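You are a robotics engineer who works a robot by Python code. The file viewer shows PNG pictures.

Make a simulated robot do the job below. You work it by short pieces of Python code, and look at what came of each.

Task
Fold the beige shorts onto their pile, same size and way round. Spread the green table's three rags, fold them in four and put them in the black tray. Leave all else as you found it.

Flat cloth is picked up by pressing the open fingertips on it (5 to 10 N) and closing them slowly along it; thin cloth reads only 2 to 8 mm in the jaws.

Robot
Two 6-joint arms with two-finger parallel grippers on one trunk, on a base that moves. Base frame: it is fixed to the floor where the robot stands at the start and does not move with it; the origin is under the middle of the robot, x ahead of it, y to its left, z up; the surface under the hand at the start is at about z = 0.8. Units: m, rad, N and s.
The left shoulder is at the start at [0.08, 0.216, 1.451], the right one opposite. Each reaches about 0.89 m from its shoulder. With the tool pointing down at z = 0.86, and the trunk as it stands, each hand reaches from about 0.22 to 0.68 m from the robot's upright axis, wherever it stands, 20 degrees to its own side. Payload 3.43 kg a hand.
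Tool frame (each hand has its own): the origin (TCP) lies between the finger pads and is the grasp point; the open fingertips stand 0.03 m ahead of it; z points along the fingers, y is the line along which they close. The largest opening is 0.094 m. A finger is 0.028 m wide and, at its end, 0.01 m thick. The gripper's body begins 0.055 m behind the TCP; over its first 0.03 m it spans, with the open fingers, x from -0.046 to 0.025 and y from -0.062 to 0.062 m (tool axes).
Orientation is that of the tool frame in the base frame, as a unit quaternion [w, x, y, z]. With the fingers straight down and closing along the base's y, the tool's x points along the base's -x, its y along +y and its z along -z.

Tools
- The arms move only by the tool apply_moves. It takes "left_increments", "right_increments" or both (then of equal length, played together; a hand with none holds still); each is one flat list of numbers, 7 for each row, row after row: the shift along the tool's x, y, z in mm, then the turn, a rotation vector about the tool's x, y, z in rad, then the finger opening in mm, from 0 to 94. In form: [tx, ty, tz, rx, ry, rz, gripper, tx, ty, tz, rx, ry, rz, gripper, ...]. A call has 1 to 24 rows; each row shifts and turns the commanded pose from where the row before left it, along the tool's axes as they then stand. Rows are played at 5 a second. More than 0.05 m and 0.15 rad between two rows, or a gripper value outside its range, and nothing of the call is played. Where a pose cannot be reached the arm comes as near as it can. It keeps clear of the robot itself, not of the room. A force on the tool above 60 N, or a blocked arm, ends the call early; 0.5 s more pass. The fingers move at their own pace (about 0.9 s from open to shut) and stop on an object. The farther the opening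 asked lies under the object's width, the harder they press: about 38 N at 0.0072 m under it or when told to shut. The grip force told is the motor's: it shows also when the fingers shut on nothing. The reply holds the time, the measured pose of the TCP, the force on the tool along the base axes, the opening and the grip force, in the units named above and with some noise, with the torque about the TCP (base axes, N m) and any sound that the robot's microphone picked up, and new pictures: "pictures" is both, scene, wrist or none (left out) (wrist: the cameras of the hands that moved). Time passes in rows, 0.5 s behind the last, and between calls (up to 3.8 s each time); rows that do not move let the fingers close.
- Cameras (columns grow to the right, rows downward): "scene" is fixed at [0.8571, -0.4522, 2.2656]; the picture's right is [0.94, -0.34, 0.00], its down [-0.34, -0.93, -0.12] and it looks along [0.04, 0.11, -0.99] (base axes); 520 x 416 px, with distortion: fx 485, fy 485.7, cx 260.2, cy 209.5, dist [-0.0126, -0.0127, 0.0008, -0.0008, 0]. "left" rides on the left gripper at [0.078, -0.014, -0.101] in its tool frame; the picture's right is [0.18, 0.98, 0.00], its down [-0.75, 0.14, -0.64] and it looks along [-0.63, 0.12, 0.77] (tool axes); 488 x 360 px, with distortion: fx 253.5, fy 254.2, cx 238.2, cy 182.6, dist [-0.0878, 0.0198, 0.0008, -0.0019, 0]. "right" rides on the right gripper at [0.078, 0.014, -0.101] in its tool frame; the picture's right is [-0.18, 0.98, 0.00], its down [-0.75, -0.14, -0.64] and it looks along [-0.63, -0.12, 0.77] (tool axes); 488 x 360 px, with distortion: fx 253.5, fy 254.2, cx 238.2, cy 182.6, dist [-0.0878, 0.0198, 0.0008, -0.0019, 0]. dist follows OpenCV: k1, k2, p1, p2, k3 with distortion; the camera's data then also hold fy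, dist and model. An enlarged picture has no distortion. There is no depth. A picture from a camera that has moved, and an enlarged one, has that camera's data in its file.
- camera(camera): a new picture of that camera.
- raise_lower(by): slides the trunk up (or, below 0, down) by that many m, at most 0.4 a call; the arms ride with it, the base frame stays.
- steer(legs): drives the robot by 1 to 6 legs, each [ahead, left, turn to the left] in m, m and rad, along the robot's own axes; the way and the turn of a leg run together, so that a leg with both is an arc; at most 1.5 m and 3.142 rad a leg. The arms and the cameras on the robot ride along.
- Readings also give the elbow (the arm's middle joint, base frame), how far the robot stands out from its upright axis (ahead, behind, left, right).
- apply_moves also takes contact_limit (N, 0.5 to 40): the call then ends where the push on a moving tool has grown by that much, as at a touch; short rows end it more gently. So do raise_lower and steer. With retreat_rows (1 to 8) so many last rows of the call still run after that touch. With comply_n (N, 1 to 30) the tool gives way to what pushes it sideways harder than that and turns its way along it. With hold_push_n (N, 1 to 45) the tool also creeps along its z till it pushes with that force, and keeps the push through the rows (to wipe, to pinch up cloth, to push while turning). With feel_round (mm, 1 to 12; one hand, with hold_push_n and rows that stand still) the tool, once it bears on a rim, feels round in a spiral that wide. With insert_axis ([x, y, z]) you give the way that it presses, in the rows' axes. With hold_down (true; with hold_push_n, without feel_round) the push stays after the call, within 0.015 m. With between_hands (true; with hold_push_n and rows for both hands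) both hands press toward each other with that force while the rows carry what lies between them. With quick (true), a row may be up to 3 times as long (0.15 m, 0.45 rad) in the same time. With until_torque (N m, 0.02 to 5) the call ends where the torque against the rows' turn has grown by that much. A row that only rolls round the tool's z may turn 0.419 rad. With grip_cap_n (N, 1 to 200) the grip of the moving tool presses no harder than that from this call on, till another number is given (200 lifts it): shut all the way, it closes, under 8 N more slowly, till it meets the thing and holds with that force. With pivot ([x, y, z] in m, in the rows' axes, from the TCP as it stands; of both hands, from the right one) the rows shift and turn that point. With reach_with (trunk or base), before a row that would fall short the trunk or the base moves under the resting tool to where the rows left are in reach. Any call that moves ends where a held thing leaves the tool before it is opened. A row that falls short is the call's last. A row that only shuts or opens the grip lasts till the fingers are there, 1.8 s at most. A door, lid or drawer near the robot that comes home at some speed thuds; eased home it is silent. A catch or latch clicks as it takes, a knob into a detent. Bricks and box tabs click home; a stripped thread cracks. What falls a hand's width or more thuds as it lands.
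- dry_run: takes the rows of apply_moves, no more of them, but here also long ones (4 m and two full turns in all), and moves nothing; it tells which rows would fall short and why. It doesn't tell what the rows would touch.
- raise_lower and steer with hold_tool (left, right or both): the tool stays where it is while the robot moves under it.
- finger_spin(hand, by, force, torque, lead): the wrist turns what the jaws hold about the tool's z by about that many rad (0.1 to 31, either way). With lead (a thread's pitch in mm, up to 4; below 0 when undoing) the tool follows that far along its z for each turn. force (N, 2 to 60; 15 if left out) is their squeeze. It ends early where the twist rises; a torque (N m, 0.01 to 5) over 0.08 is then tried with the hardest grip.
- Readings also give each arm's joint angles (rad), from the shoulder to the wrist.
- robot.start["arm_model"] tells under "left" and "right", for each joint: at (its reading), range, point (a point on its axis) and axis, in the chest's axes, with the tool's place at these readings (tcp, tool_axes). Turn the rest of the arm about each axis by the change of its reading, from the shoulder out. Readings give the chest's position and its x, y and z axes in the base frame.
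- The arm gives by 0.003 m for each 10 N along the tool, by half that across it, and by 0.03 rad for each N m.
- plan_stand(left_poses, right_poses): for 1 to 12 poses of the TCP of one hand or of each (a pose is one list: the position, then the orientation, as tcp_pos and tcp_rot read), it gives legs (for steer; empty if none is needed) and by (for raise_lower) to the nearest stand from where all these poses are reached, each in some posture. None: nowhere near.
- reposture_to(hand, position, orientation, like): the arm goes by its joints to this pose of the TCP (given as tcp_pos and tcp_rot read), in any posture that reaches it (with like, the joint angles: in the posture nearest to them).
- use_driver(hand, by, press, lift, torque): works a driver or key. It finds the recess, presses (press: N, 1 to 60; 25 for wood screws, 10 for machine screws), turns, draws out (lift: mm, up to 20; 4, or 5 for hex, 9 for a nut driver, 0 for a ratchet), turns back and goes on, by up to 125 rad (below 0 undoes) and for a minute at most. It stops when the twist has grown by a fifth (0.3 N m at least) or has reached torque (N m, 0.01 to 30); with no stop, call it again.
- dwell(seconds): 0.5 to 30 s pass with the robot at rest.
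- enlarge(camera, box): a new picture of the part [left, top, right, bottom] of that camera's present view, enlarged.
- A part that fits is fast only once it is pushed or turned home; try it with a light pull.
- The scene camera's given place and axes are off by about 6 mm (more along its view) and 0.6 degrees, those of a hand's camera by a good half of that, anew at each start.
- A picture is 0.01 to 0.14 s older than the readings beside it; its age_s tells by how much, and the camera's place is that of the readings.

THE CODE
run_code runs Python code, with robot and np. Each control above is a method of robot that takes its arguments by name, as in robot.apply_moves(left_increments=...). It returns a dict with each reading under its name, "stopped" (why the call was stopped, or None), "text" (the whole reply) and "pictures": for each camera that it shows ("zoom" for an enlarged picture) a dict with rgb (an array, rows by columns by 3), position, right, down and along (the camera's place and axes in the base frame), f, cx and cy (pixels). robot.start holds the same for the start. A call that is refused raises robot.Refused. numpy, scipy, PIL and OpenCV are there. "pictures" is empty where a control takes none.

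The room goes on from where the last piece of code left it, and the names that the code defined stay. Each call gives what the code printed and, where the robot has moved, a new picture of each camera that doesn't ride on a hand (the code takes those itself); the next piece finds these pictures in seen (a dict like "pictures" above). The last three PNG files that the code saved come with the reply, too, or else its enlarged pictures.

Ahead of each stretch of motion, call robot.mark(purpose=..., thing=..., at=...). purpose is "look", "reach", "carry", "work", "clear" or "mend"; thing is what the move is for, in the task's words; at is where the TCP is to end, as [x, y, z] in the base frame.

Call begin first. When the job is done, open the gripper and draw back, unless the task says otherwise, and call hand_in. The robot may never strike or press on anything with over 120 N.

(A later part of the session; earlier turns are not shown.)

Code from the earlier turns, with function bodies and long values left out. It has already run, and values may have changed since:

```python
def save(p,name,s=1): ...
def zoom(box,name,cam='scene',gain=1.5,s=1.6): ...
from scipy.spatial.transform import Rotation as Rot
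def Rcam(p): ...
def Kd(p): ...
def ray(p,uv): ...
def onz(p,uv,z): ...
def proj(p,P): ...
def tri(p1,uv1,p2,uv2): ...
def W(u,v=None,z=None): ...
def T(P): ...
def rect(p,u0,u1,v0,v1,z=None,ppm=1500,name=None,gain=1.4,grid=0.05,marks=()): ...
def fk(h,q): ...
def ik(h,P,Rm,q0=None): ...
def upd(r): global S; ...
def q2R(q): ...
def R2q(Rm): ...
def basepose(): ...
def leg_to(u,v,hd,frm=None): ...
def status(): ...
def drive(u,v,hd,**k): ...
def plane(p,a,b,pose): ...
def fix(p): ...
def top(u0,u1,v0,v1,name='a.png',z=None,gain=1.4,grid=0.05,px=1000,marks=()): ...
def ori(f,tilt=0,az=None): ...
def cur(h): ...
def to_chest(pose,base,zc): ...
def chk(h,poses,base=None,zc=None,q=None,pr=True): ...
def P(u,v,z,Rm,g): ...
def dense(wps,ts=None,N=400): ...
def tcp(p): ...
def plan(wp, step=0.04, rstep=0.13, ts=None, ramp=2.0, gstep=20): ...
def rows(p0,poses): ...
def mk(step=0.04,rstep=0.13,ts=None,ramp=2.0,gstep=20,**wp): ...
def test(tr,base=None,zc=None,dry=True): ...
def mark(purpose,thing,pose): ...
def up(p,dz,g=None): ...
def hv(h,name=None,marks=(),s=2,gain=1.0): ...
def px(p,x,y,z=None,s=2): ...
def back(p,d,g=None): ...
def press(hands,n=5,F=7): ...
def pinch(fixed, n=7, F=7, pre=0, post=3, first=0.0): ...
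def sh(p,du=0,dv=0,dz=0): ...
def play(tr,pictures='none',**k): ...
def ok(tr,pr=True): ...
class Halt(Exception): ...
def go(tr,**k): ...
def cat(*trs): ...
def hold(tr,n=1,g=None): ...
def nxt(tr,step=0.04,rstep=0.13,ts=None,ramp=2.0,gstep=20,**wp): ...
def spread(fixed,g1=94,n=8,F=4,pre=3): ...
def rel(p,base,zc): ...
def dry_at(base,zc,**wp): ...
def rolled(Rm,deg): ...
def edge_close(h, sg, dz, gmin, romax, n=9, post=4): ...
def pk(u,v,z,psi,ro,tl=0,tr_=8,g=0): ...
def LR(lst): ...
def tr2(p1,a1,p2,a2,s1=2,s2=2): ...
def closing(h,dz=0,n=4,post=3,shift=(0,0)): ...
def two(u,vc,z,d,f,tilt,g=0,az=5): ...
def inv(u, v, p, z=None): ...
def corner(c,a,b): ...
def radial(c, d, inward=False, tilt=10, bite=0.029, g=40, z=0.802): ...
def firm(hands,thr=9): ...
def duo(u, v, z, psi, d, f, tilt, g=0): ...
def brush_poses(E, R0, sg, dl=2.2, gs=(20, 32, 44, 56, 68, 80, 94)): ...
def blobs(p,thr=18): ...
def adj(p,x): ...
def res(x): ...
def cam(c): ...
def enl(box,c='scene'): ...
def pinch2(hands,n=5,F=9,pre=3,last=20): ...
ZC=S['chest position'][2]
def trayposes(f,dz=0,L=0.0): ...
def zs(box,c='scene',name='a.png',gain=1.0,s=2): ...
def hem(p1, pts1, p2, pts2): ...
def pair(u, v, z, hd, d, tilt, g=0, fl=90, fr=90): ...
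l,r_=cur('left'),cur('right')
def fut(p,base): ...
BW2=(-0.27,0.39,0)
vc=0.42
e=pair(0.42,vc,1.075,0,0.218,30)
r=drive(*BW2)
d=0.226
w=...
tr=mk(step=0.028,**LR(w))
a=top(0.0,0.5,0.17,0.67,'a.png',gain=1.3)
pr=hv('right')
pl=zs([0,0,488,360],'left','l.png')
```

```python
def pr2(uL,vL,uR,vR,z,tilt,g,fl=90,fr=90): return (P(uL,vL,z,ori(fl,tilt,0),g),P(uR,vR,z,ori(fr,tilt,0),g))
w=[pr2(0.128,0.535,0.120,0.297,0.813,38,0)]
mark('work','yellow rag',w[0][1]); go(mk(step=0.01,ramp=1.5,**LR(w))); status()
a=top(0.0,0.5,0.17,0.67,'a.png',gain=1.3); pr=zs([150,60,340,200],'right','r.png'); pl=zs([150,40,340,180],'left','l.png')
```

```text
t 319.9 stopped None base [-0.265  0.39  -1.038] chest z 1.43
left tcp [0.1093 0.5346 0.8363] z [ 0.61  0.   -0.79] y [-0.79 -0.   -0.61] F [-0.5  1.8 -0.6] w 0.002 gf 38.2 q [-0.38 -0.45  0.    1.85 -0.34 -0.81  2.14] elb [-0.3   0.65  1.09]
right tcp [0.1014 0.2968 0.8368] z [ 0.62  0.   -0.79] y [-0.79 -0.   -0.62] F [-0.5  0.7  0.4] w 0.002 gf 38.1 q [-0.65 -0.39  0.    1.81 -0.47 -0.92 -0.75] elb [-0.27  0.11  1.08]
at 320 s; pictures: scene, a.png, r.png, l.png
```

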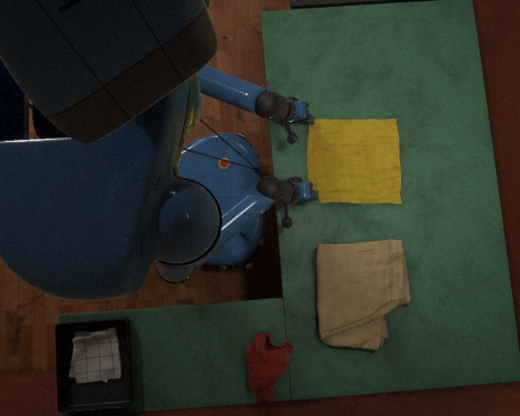

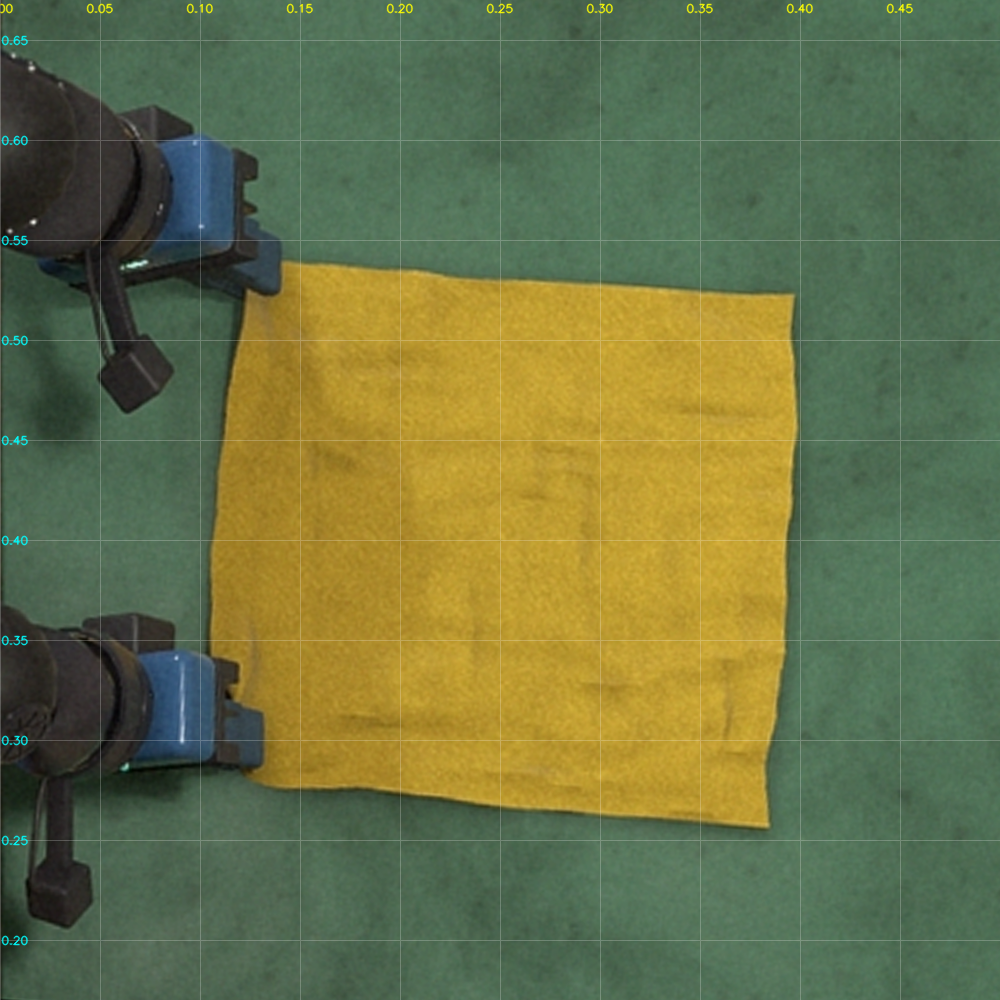

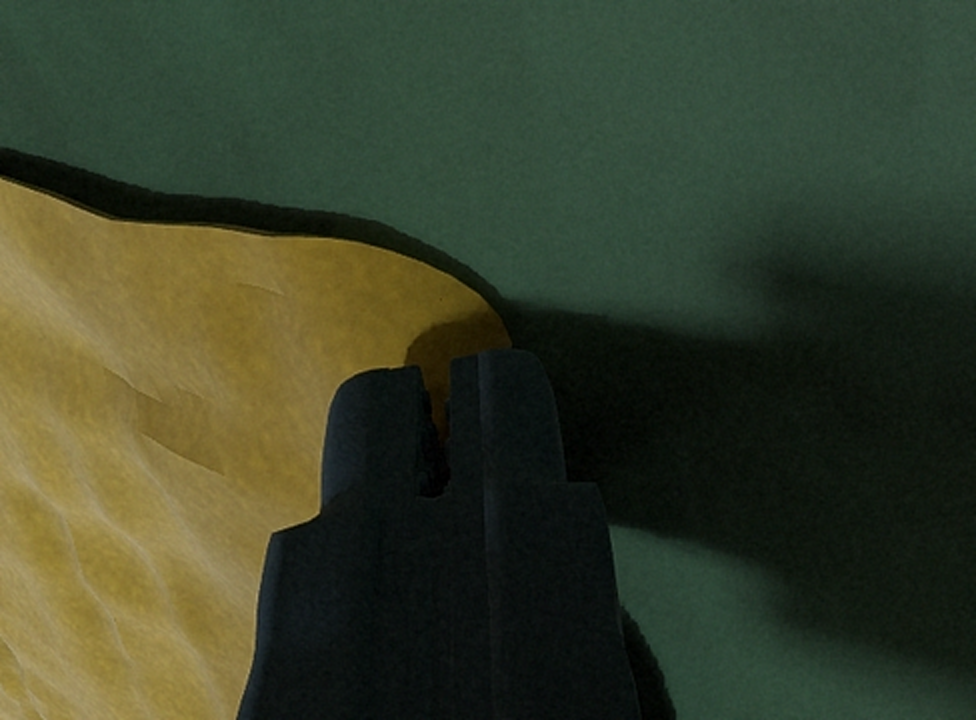

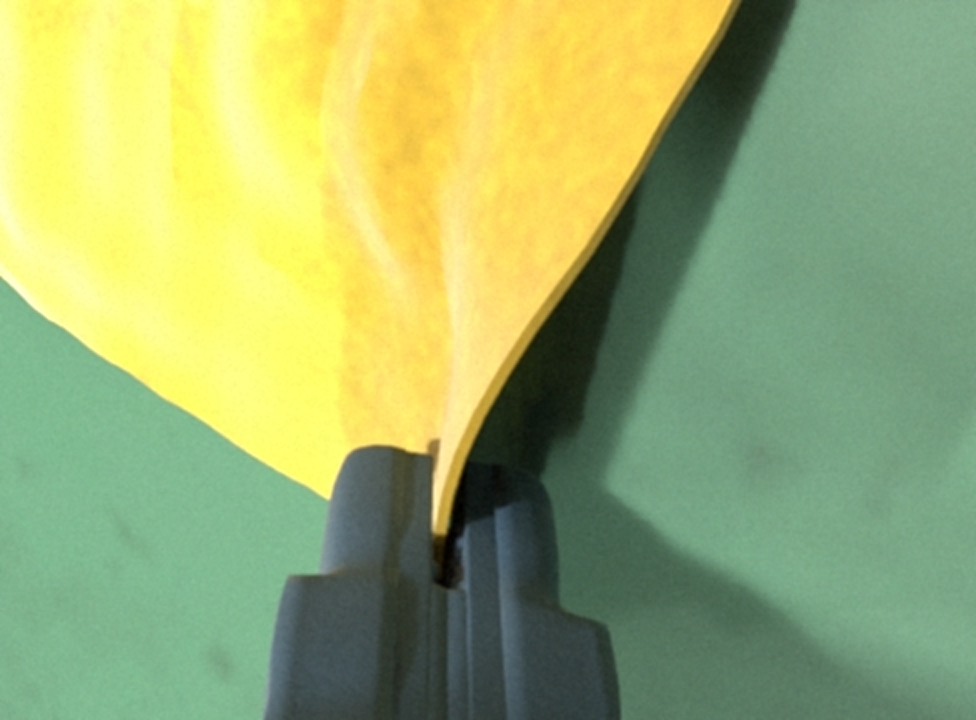

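```python
w=[pr2(0.127,0.535,0.119,0.297,0.8155,37,12),pr2(0.106,0.537,0.098,0.295,0.817,33,22),pr2(0.085,0.537,0.078,0.295,0.845,25,30)]
t1=mk(step=0.025,ts=[0,0.2,0.55,1],gstep=8,ramp=1.5,**LR(w))
mark('clear','yellow rag',t1['right'][-1]); go(t1)
w=[pr2(0.14,0.525,0.13,0.292,0.885,14,42,88,88),pr2(0.2535,0.508,0.2435,0.290,0.865,0,52,87,87)]
mark('reach','yellow rag',w[-1][1]); go(mk(**LR(w))); status()
a=top(0.0,0.5,0.17,0.67,'a.png',gain=1.3); pr=hv('right'); pl=zs([0,0,488,360],'left','l.png')
```

```text
t 323.6 stopped None base [-0.265  0.39  -1.038] chest z 1.4301
left tcp [0.2528 0.5076 0.8953] z [-0.   -0.01 -1.  ] y [-1.    0.05  0.  ] F [-1.   0.6  0.7] w 0.0525 gf 0.1 q [-0.2   0.26  0.    1.46  0.01 -1.72  1.74] elb [-0.06  0.58  1.09]
right tcp [0.2425 0.2897 0.8949] z [-0. -0. -1.] y [-1.    0.05  0.  ] F [-1.1  0.4  1.3] w 0.0528 gf 0.2 q [-0.28  0.27  0.    1.45 -0.   -1.72 -1.26] elb [-0.07  0.21  1.09]
at 324 s; pictures: scene, a.png, r.png, l.png
```

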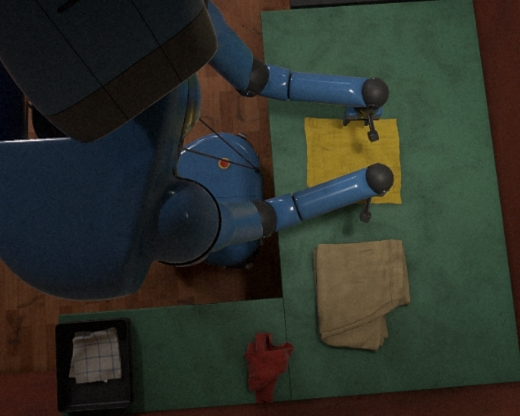

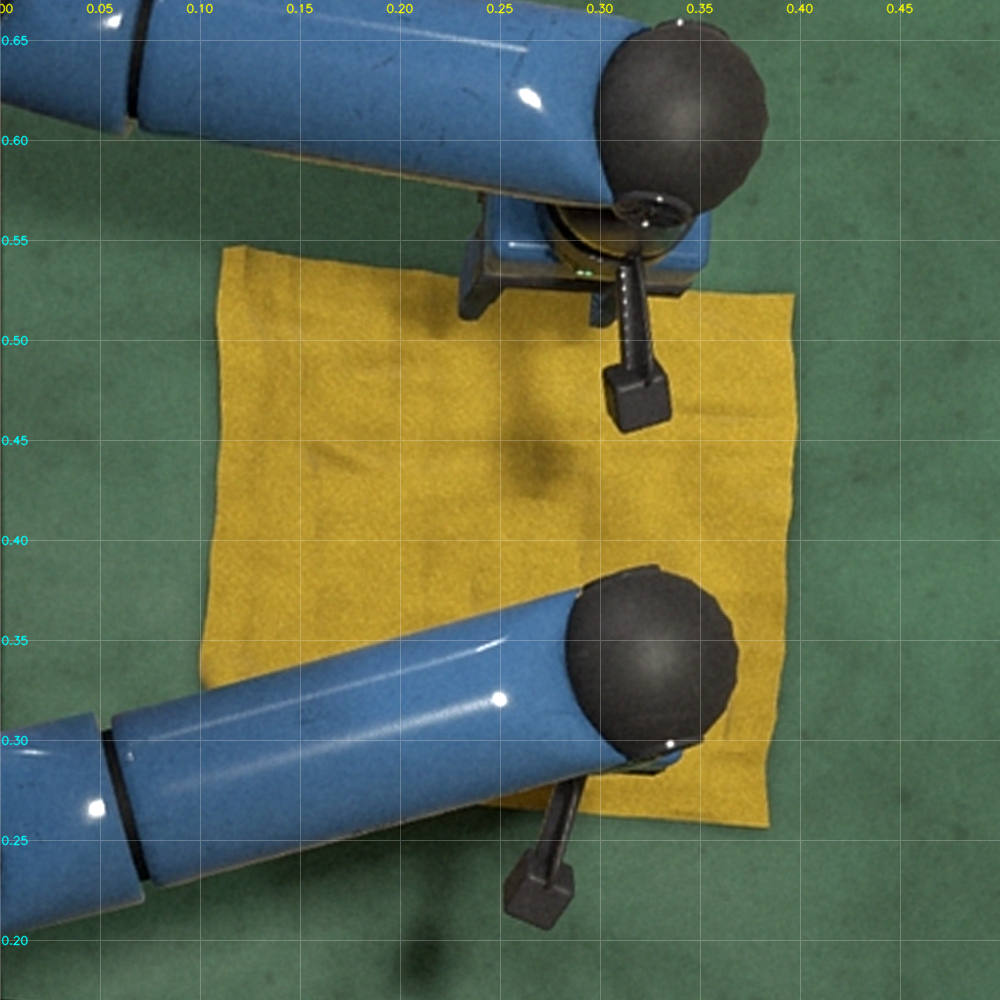

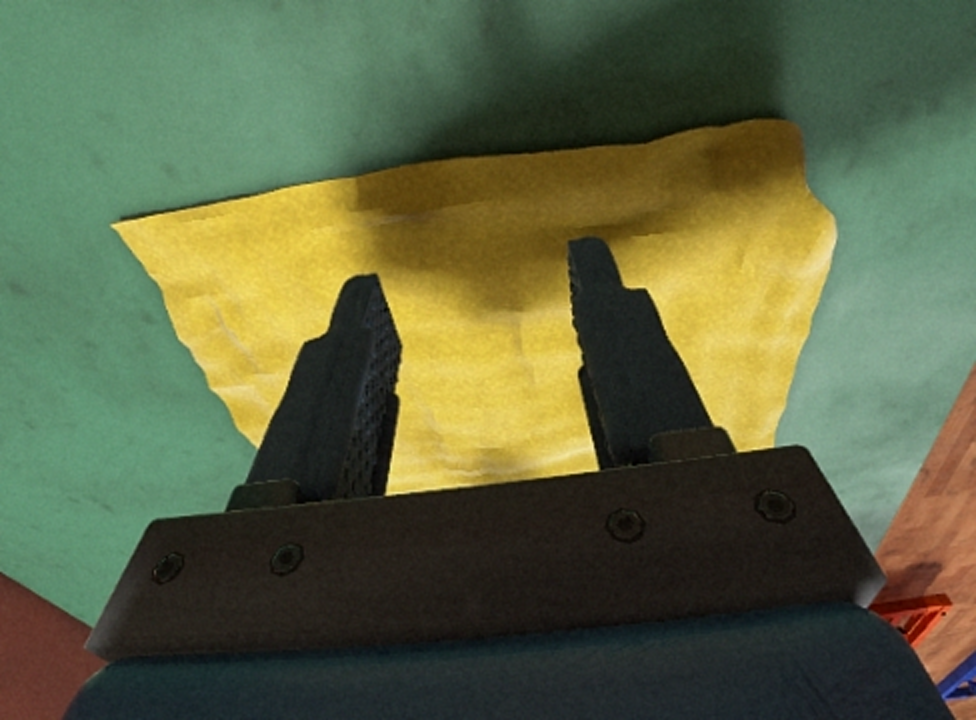

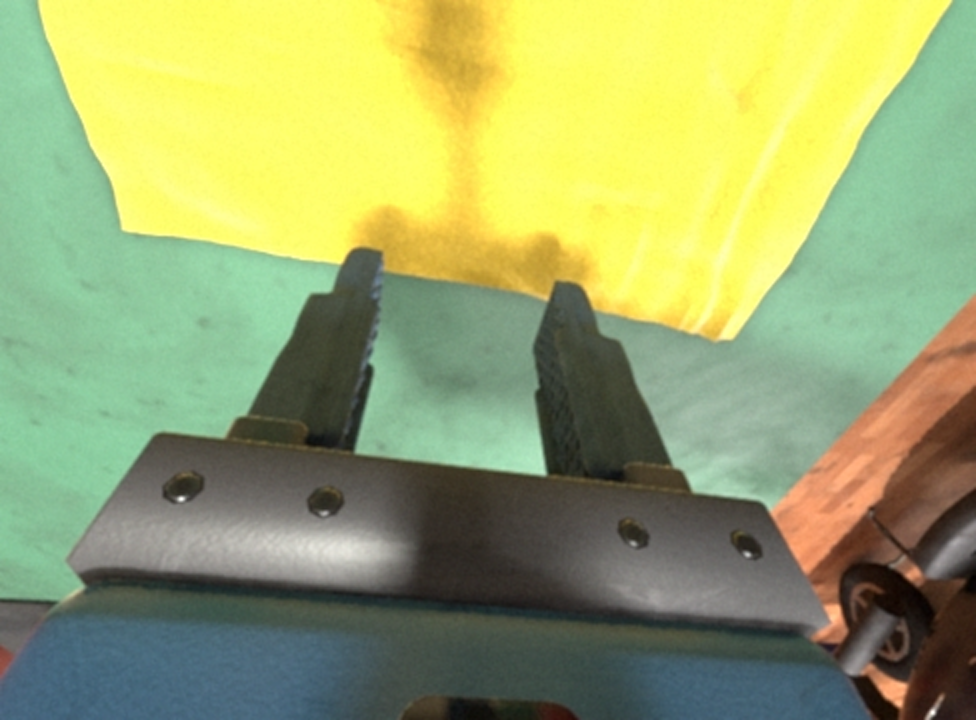

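```python
for q in [(111,225),(800,125),(805,185),(836,225),(790,385),(470,156)]: print('R',q,px(pr,*q,z=0.803))
for q in [(121,231),(733,339),(470,285),(950,3),(40,3)]: print('L',q,px(pl,*q,z=0.803))
zs([340,35,450,135],'right','r.png',1.6);
```

```text
R (111, 225) [0.384  0.2529 0.803 ]
R (800, 125) [0.122  0.2779 0.803 ]
R (805, 185) [0.1171 0.3011 0.803 ]
R (836, 225) [0.1017 0.321  0.803 ]
R (790, 385) [0.108  0.4077 0.803 ]
R (470, 156) [0.239  0.2635 0.803 ]
L (121, 231) [0.3978 0.5237 0.803 ]
L (733, 339) [0.1142 0.5446 0.803 ]
L (470, 285) [0.2484 0.5308 0.803 ]
L (950, 3) [0.1088 0.4113 0.803 ]
L (40, 3) [0.3967 0.4475 0.803 ]
at 324 s; pictures: r.png
```

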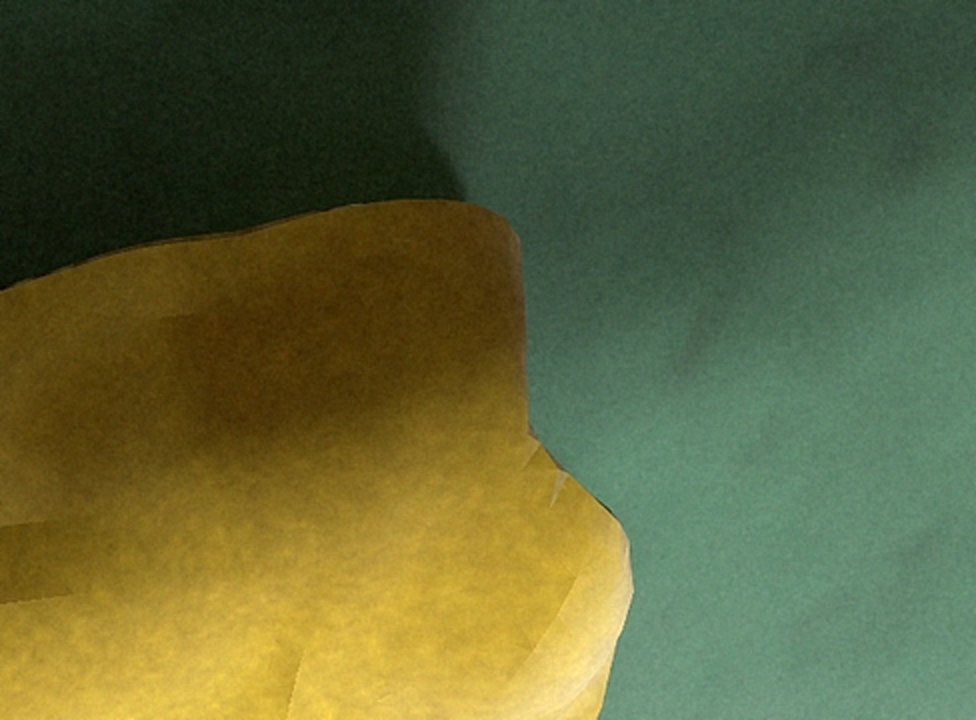

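```python
g=pr2(0.254,0.510,0.243,0.285,0.8055,0,52,87,87)
mark('reach','yellow rag',g[1]); go(mk(step=0.025,**LR([g])))
mark('work','yellow rag',up(g[1],-0.003))
pinch2(['left','right'],n=5,F=9,pre=3,last=20); firm(['left','right'])
a=top(0.0,0.5,0.17,0.67,'a.png',gain=1.3); pr=hv('right'); pl=zs([0,0,488,360],'left','l.png')
```

```text
>> None {'left': (0.0029, 10.5, [0.2549, 0.5101, 0.8017], [-1.7, 1.0, 8.9]), 'right': (0.0084, 4.8, [0.2442, 0.2859, 0.8016], [-0.5, 0.3, 9.3])} 332.9
firm {'left': (0.0029, 11.6), 'right': (0.0023, 38.1)} 335.1
at 335 s; pictures: scene, a.png, r.png, l.png
```

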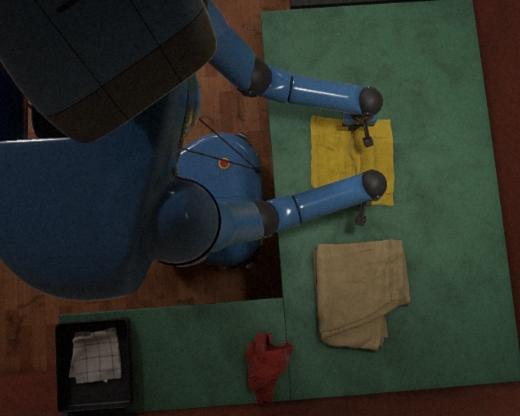

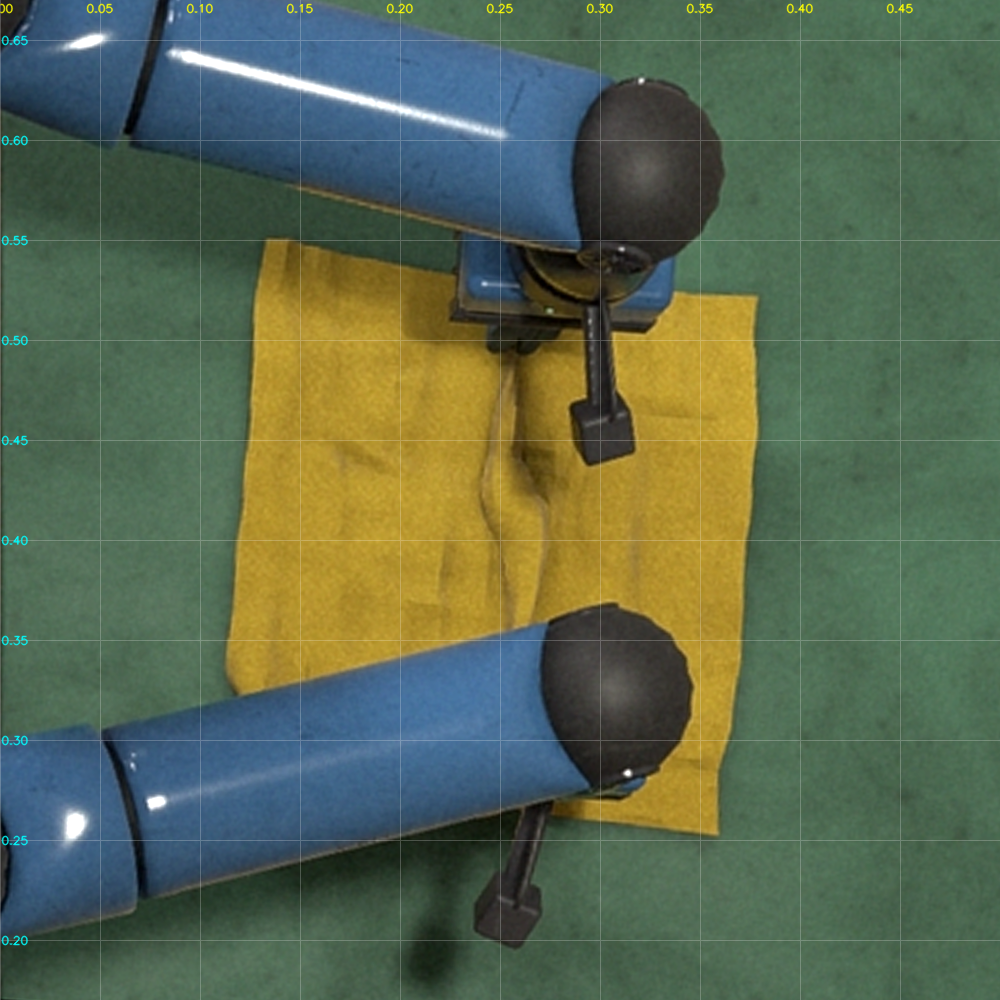

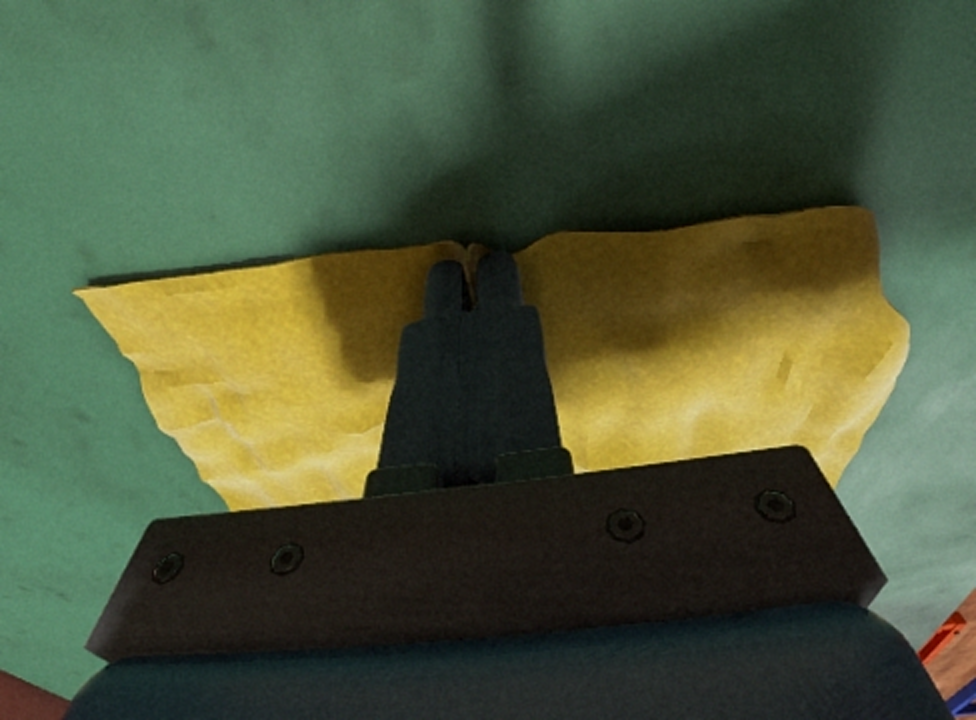

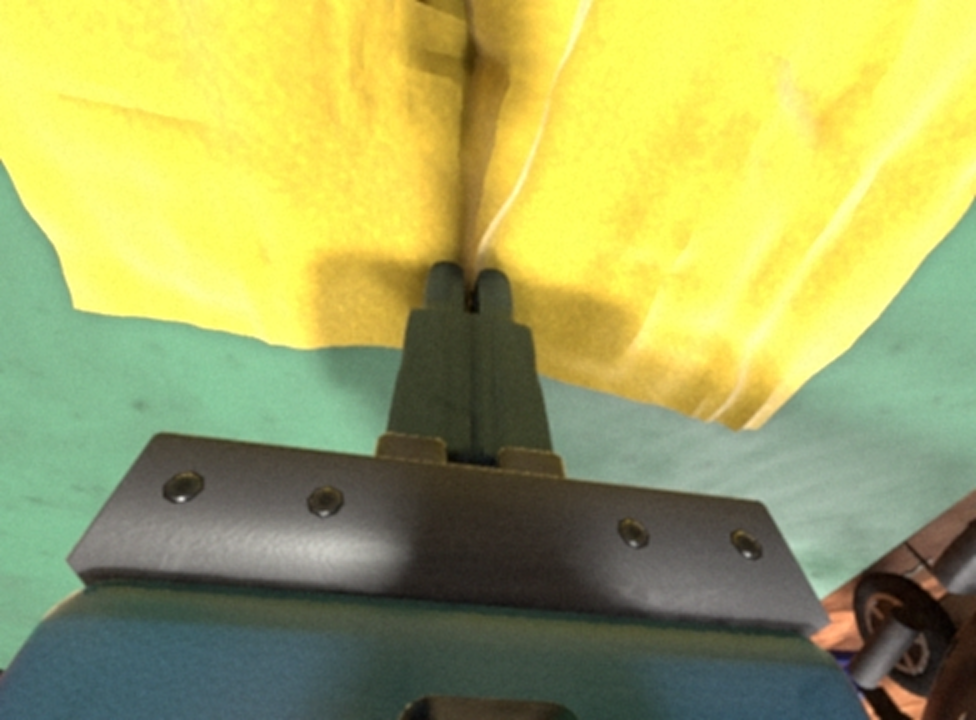

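```python
vc=0.398; d=0.226
w=[pr2(0.258,0.5105,0.249,0.2855,0.86,3,0,88,88),pair(0.277,vc,0.925,0,d,10),pair(0.30,vc,0.947,0,d,18)]
mark('work','yellow rag',w[-1][1]); go(mk(step=0.025,**LR(w))); status()
a=top(0.0,0.5,0.17,0.67,'a.png',gain=1.3); pr=hv('right'); pl=zs([0,0,488,360],'left','l.png')
```

```text
t 337.2 stopped None base [-0.265  0.39  -1.038] chest z 1.43
left tcp [0.2896 0.512  0.9713] z [ 0.31  0.   -0.95] y [-0.95 -0.   -0.31] F [-0.3  2.  -1.6] w 0.0026 gf 11.2 q [-0.21  0.21  0.    1.74 -0.07 -1.64  1.78] elb [-0.08  0.58  1.08]
right tcp [0.2912 0.2838 0.9709] z [ 0.3   0.   -0.95] y [-0.95  0.   -0.3 ] F [-0.4 -0.5 -0.4] w 0.0023 gf 37.5 q [-0.27  0.25  0.    1.69 -0.08 -1.63 -1.33] elb [-0.07  0.21  1.09]
at 339 s; pictures: scene, a.png, r.png, l.png
```

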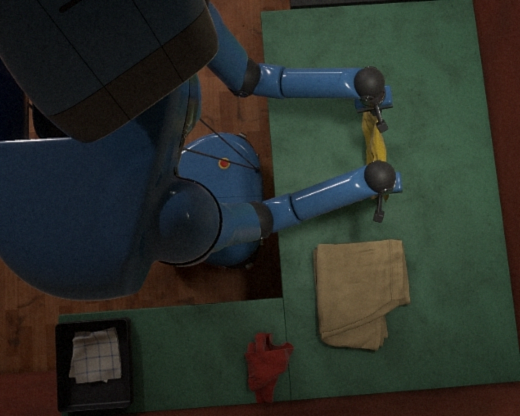

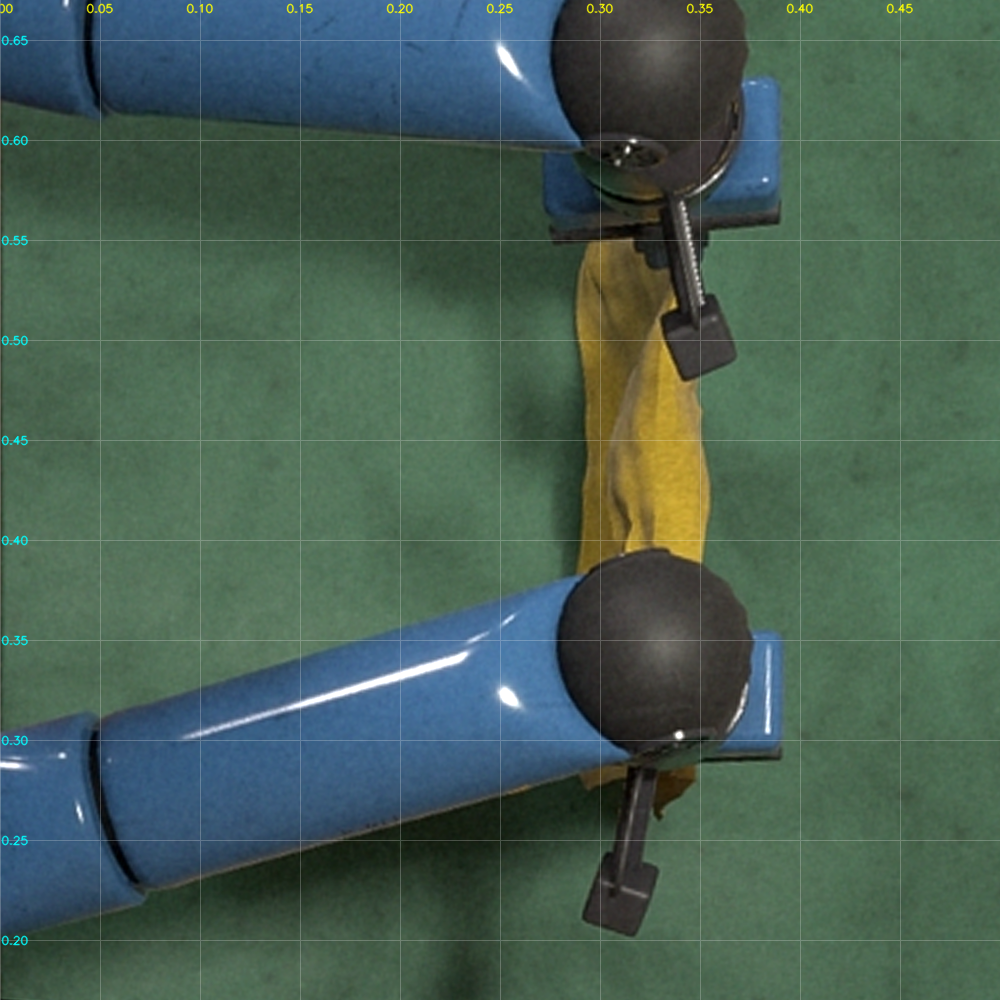

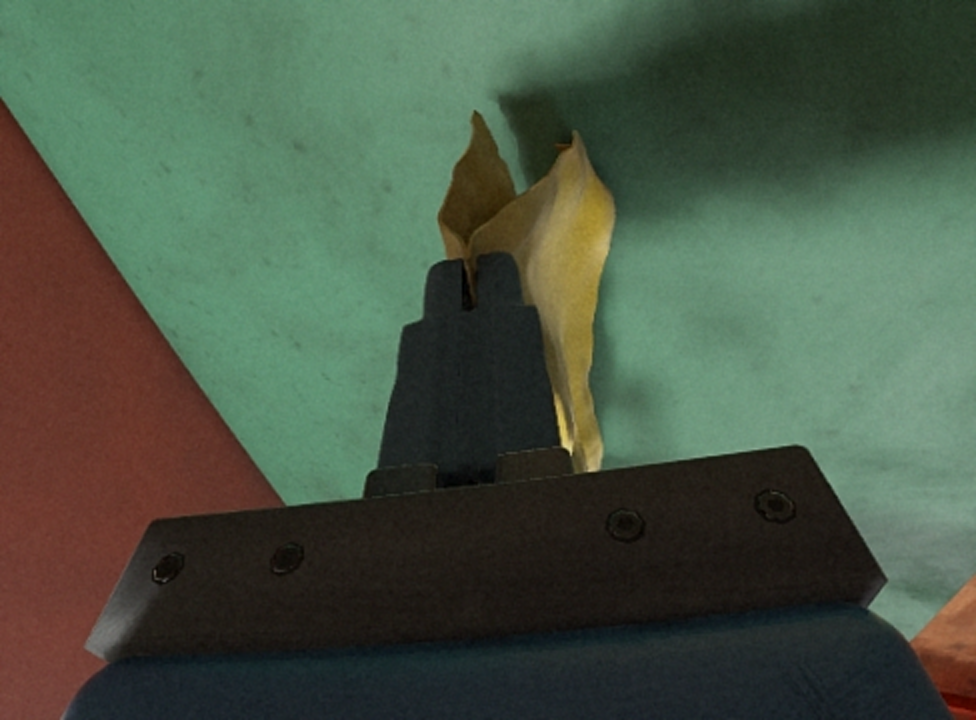

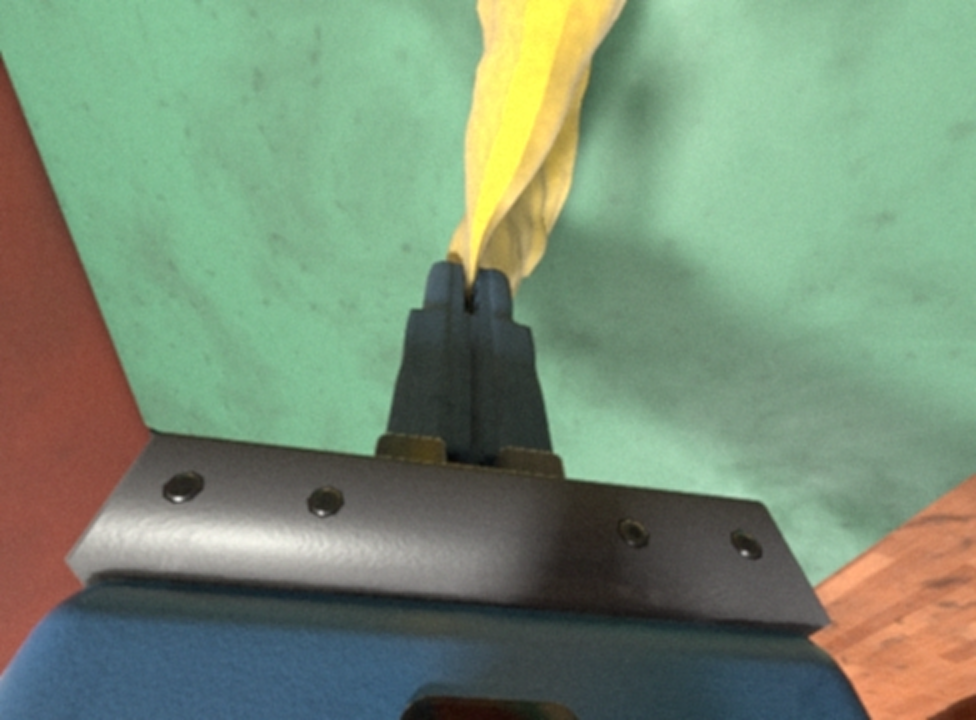

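```python
w=[pair(0.28,vc,0.918,0,d,22),pair(0.228,vc,0.890,0,d,28),pair(0.176,vc,0.842,0,d,35),pair(0.146,vc,0.813,0,d,39)]
tr=mk(step=0.022,**LR(w)); mark('work','yellow rag',w[-1][1]); go(tr); status()
a=top(0.0,0.45,0.18,0.63,'a.png',gain=1.3); pr=hv('right'); pl=zs([0,0,488,360],'left','l.png')
```

```text
t 342.0 stopped None base [-0.265  0.39  -1.038] chest z 1.43
left tcp [0.1268 0.5108 0.8365] z [ 0.63  0.   -0.78] y [-0.78 -0.   -0.63] F [-1.   1.4 -0.5] w 0.0026 gf 10.7 q [-0.46 -0.39  0.    1.81 -0.4  -0.84  2.23] elb [-0.28  0.65  1.08]
right tcp [0.1268 0.286  0.8357] z [ 0.63  0.   -0.78] y [-0.78  0.   -0.63] F [ 1.3  0.7 -2. ] w 0.0023 gf 37.9 q [-0.55 -0.35  0.    1.78 -0.43 -0.86 -0.86] elb [-0.27  0.13  1.08]
at 342 s; pictures: scene, a.png, r.png, l.png
```

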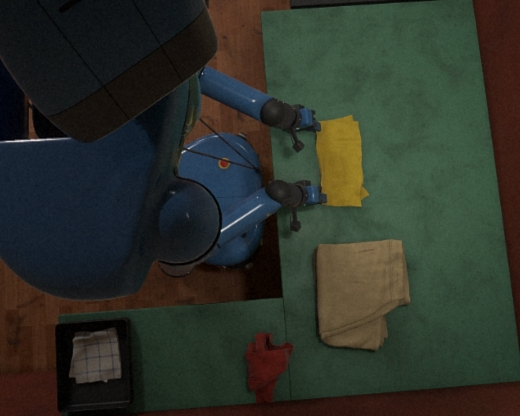

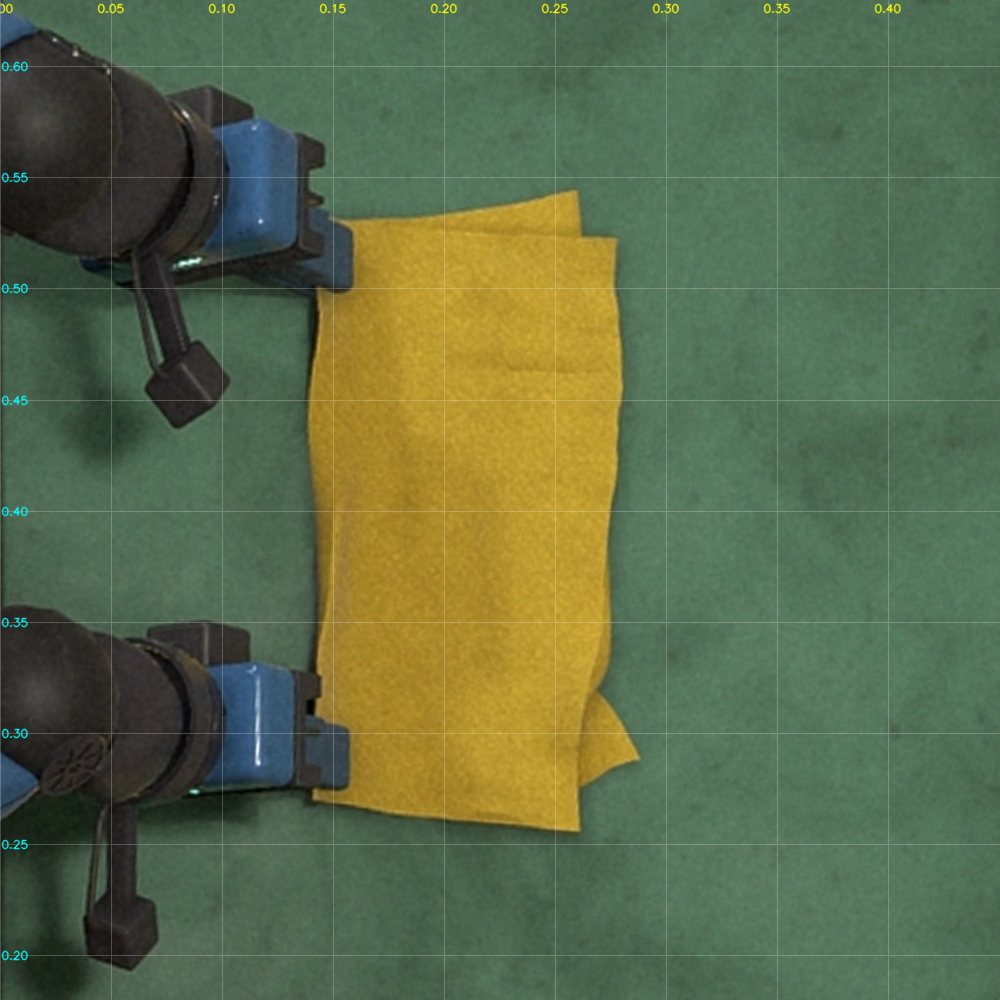

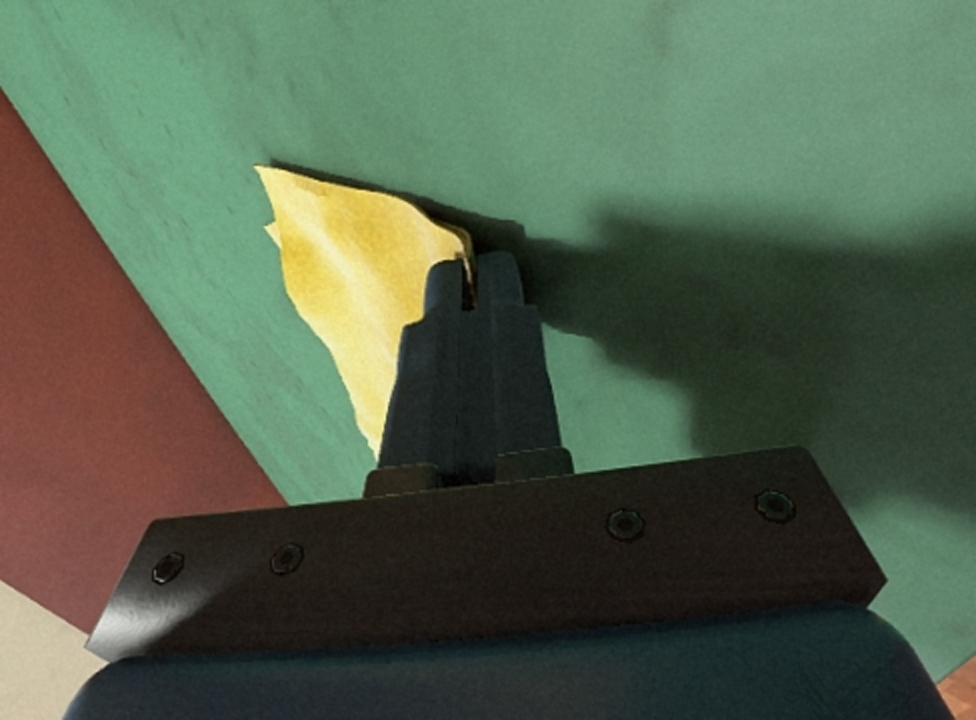

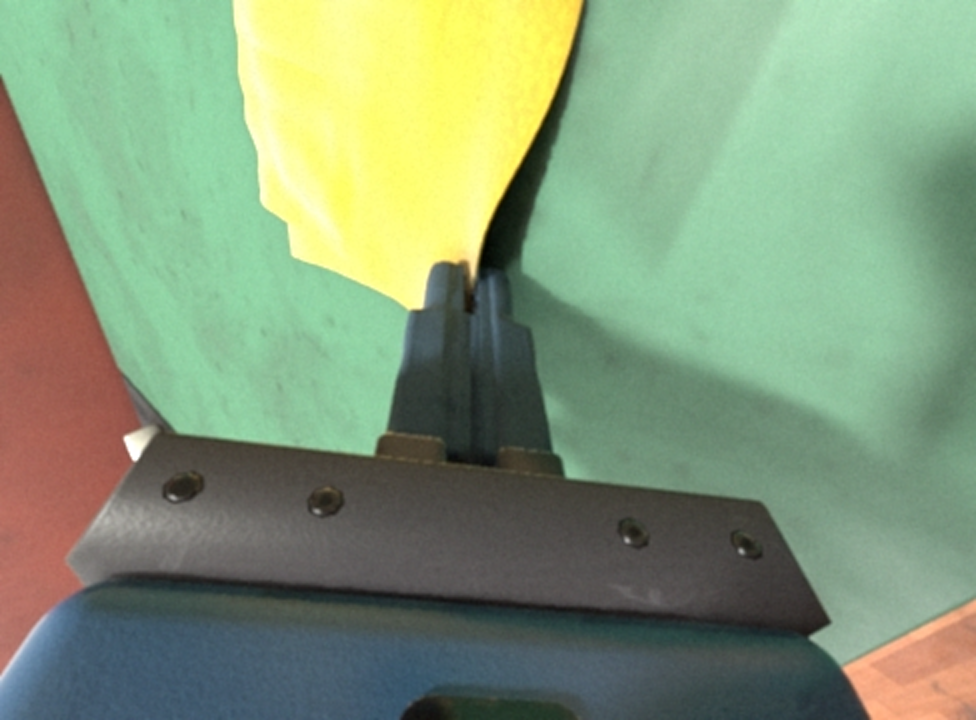

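```python
def release(uL,vL,uR,vR,tilt=39,thing='yellow rag',fl=90,fr=90):
    w=[pr2(uL-0.001,vL,uR-0.001,vR,0.8155,tilt-1,12,fl,fr),pr2(uL-0.022,vL+0.001,uR-0.022,vR-0.001,0.817,tilt-5,22,fl,fr),pr2(uL-0.042,vL+0.001,uR-0.042,vR-0.001,0.845,25,26,fl,fr)]
    t1=mk(step=0.025,ts=[0,0.2,0.55,1],gstep=8,ramp=1.5,**LR(w))
    mark('clear',thing,t1['right'][-1]); go(t1)
release(0.146,0.511,0.146,0.285)
w=[pr2(0.16,0.505,0.17,0.287,0.878,14,18),pr2(0.255,0.49,0.287,0.292,0.85,0,14)]
mark('mend','yellow rag',w[-1][1]); go(mk(**LR(w))); status()
a=top(0.0,0.45,0.18,0.63,'a.png',gain=1.3); pr=hv('right'); pl=zs([0,0,488,360],'left','l.png')
```

```text
t 345.5 stopped None base [-0.265  0.39  -1.038] chest z 1.4301
left tcp [0.2546 0.4896 0.8791] z [-0.  0. -1.] y [-1.  0.  0.] F [-0.7  0.6  0.5] w 0.0148 gf 0.1 q [-0.24  0.28  0.    1.38 -0.   -1.67  1.83] elb [-0.05  0.57  1.09]
right tcp [0.2877 0.2915 0.8793] z [-0. -0. -1.] y [-1.  0.  0.] F [-1.6  0.3 -0.5] w 0.0142 gf 0.0 q [-0.26  0.4   0.    1.2   0.   -1.61 -1.33] elb [-0.02  0.22  1.11]
at 345 s; pictures: scene, a.png, r.png, l.png
```

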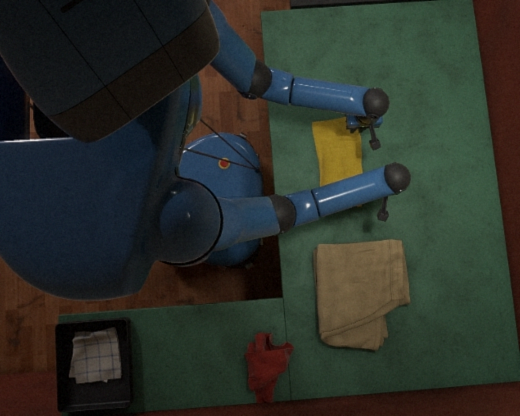

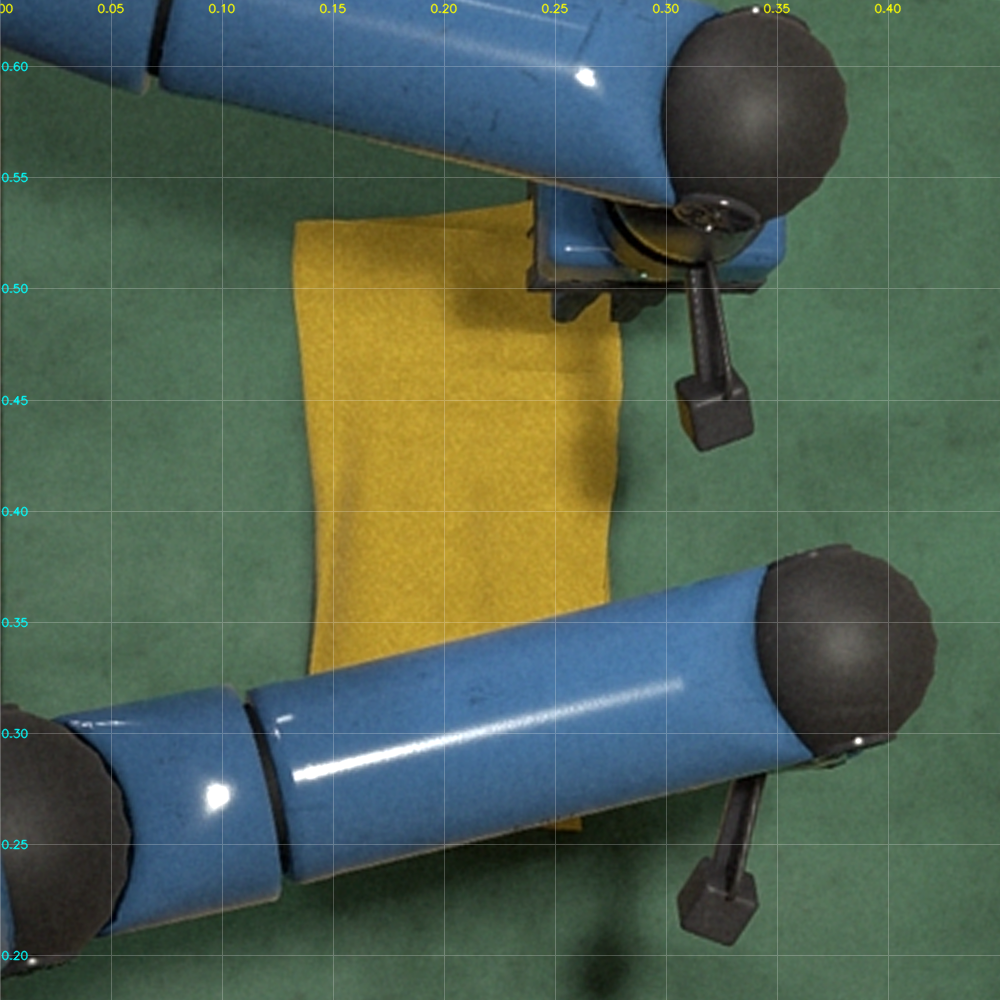

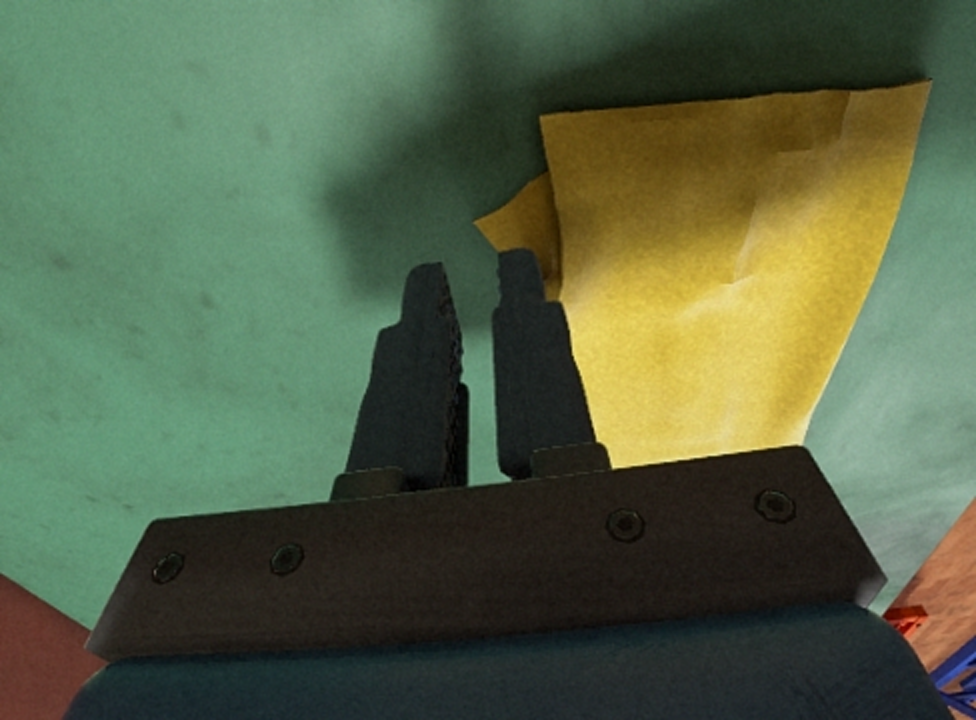

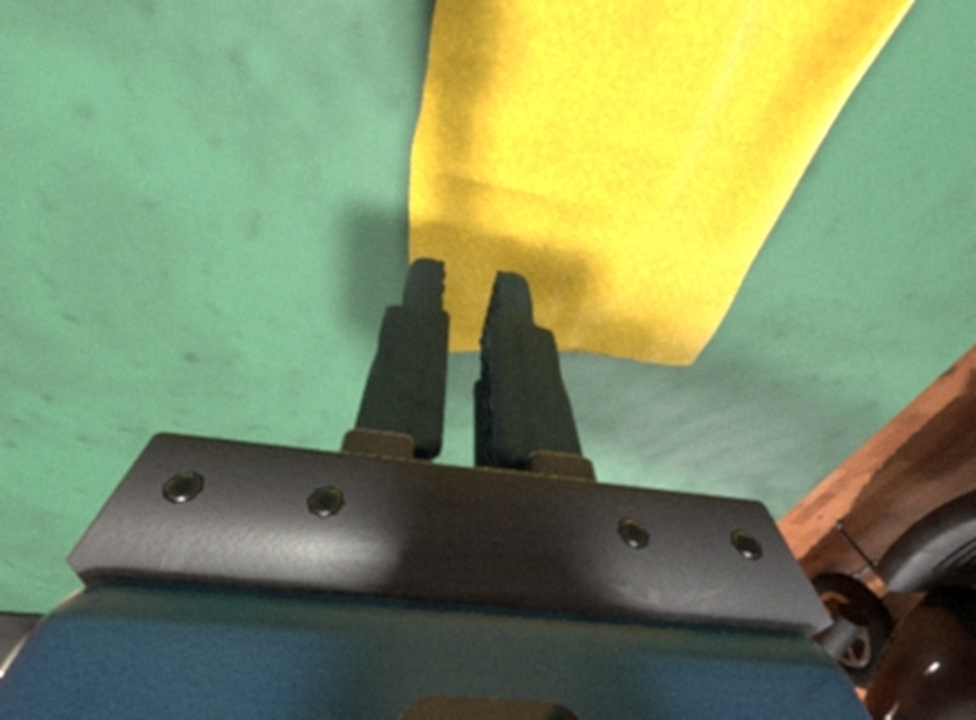

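```python
tip=px(pr,474,221,0.803); print(tip,px(pr,541,116,0.804),px(pr,560,260,0.808),px(pr,930,80,0.805))
gR=P(tip[0]-0.014+0.017,tip[1]+0.006,0.8055,rolled(ori(90,0),2.5),14); gL=P(0.252,0.488,0.807,ori(90,0),14)
mark('mend','yellow rag',gR); go(mk(step=0.025,left=[gL],right=[gR]))
cl,cr=cur('left'),cur('right')
D=np.array([-0.013,0.024,0]); n=6
Ls=[cl]*3+[(cl[0]+D*(i+1)/n,Rot.from_euler('z',7*(i+1)/n,degrees=True).as_matrix()@cl[1],14) for i in range(n)]
mark('mend','yellow rag',Ls[-1])
play({'left':Ls,'right':[cr]*len(Ls)},hold_push_n=4); status()
a=top(0.0,0.45,0.18,0.63,'a.png',gain=1.3); pr=hv('right'); pl=zs([0,0,488,360],'left','l.png')
```

```text
[0.2875 0.283  0.803 ] [0.2603 0.2521 0.804 ] [0.2594 0.3011 0.808 ] [0.1385 0.2597 0.805 ]
t 349.3 stopped None base [-0.265  0.39  -1.038] chest z 1.4301
left tcp [0.2393 0.5117 0.8332] z [ 0. -0. -1.] y [-0.99 -0.12 -0.  ] F [ 1.5 -1.4  4.8] w 0.0119 gf 0.9 q [-0.2   0.23  0.    1.31  0.   -1.53  1.91] elb [-0.07  0.58  1.08]
right tcp [0.2895 0.2901 0.8323] z [ 0.04 -0.   -1.  ] y [-1.    0.   -0.04] F [-1.  -0.5  4.1] w 0.0142 gf 0.2 q [-0.26  0.4   0.    1.05 -0.01 -1.41 -1.33] elb [-0.02  0.22  1.11]
at 349 s; pictures: scene, a.png, r.png, l.png
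```

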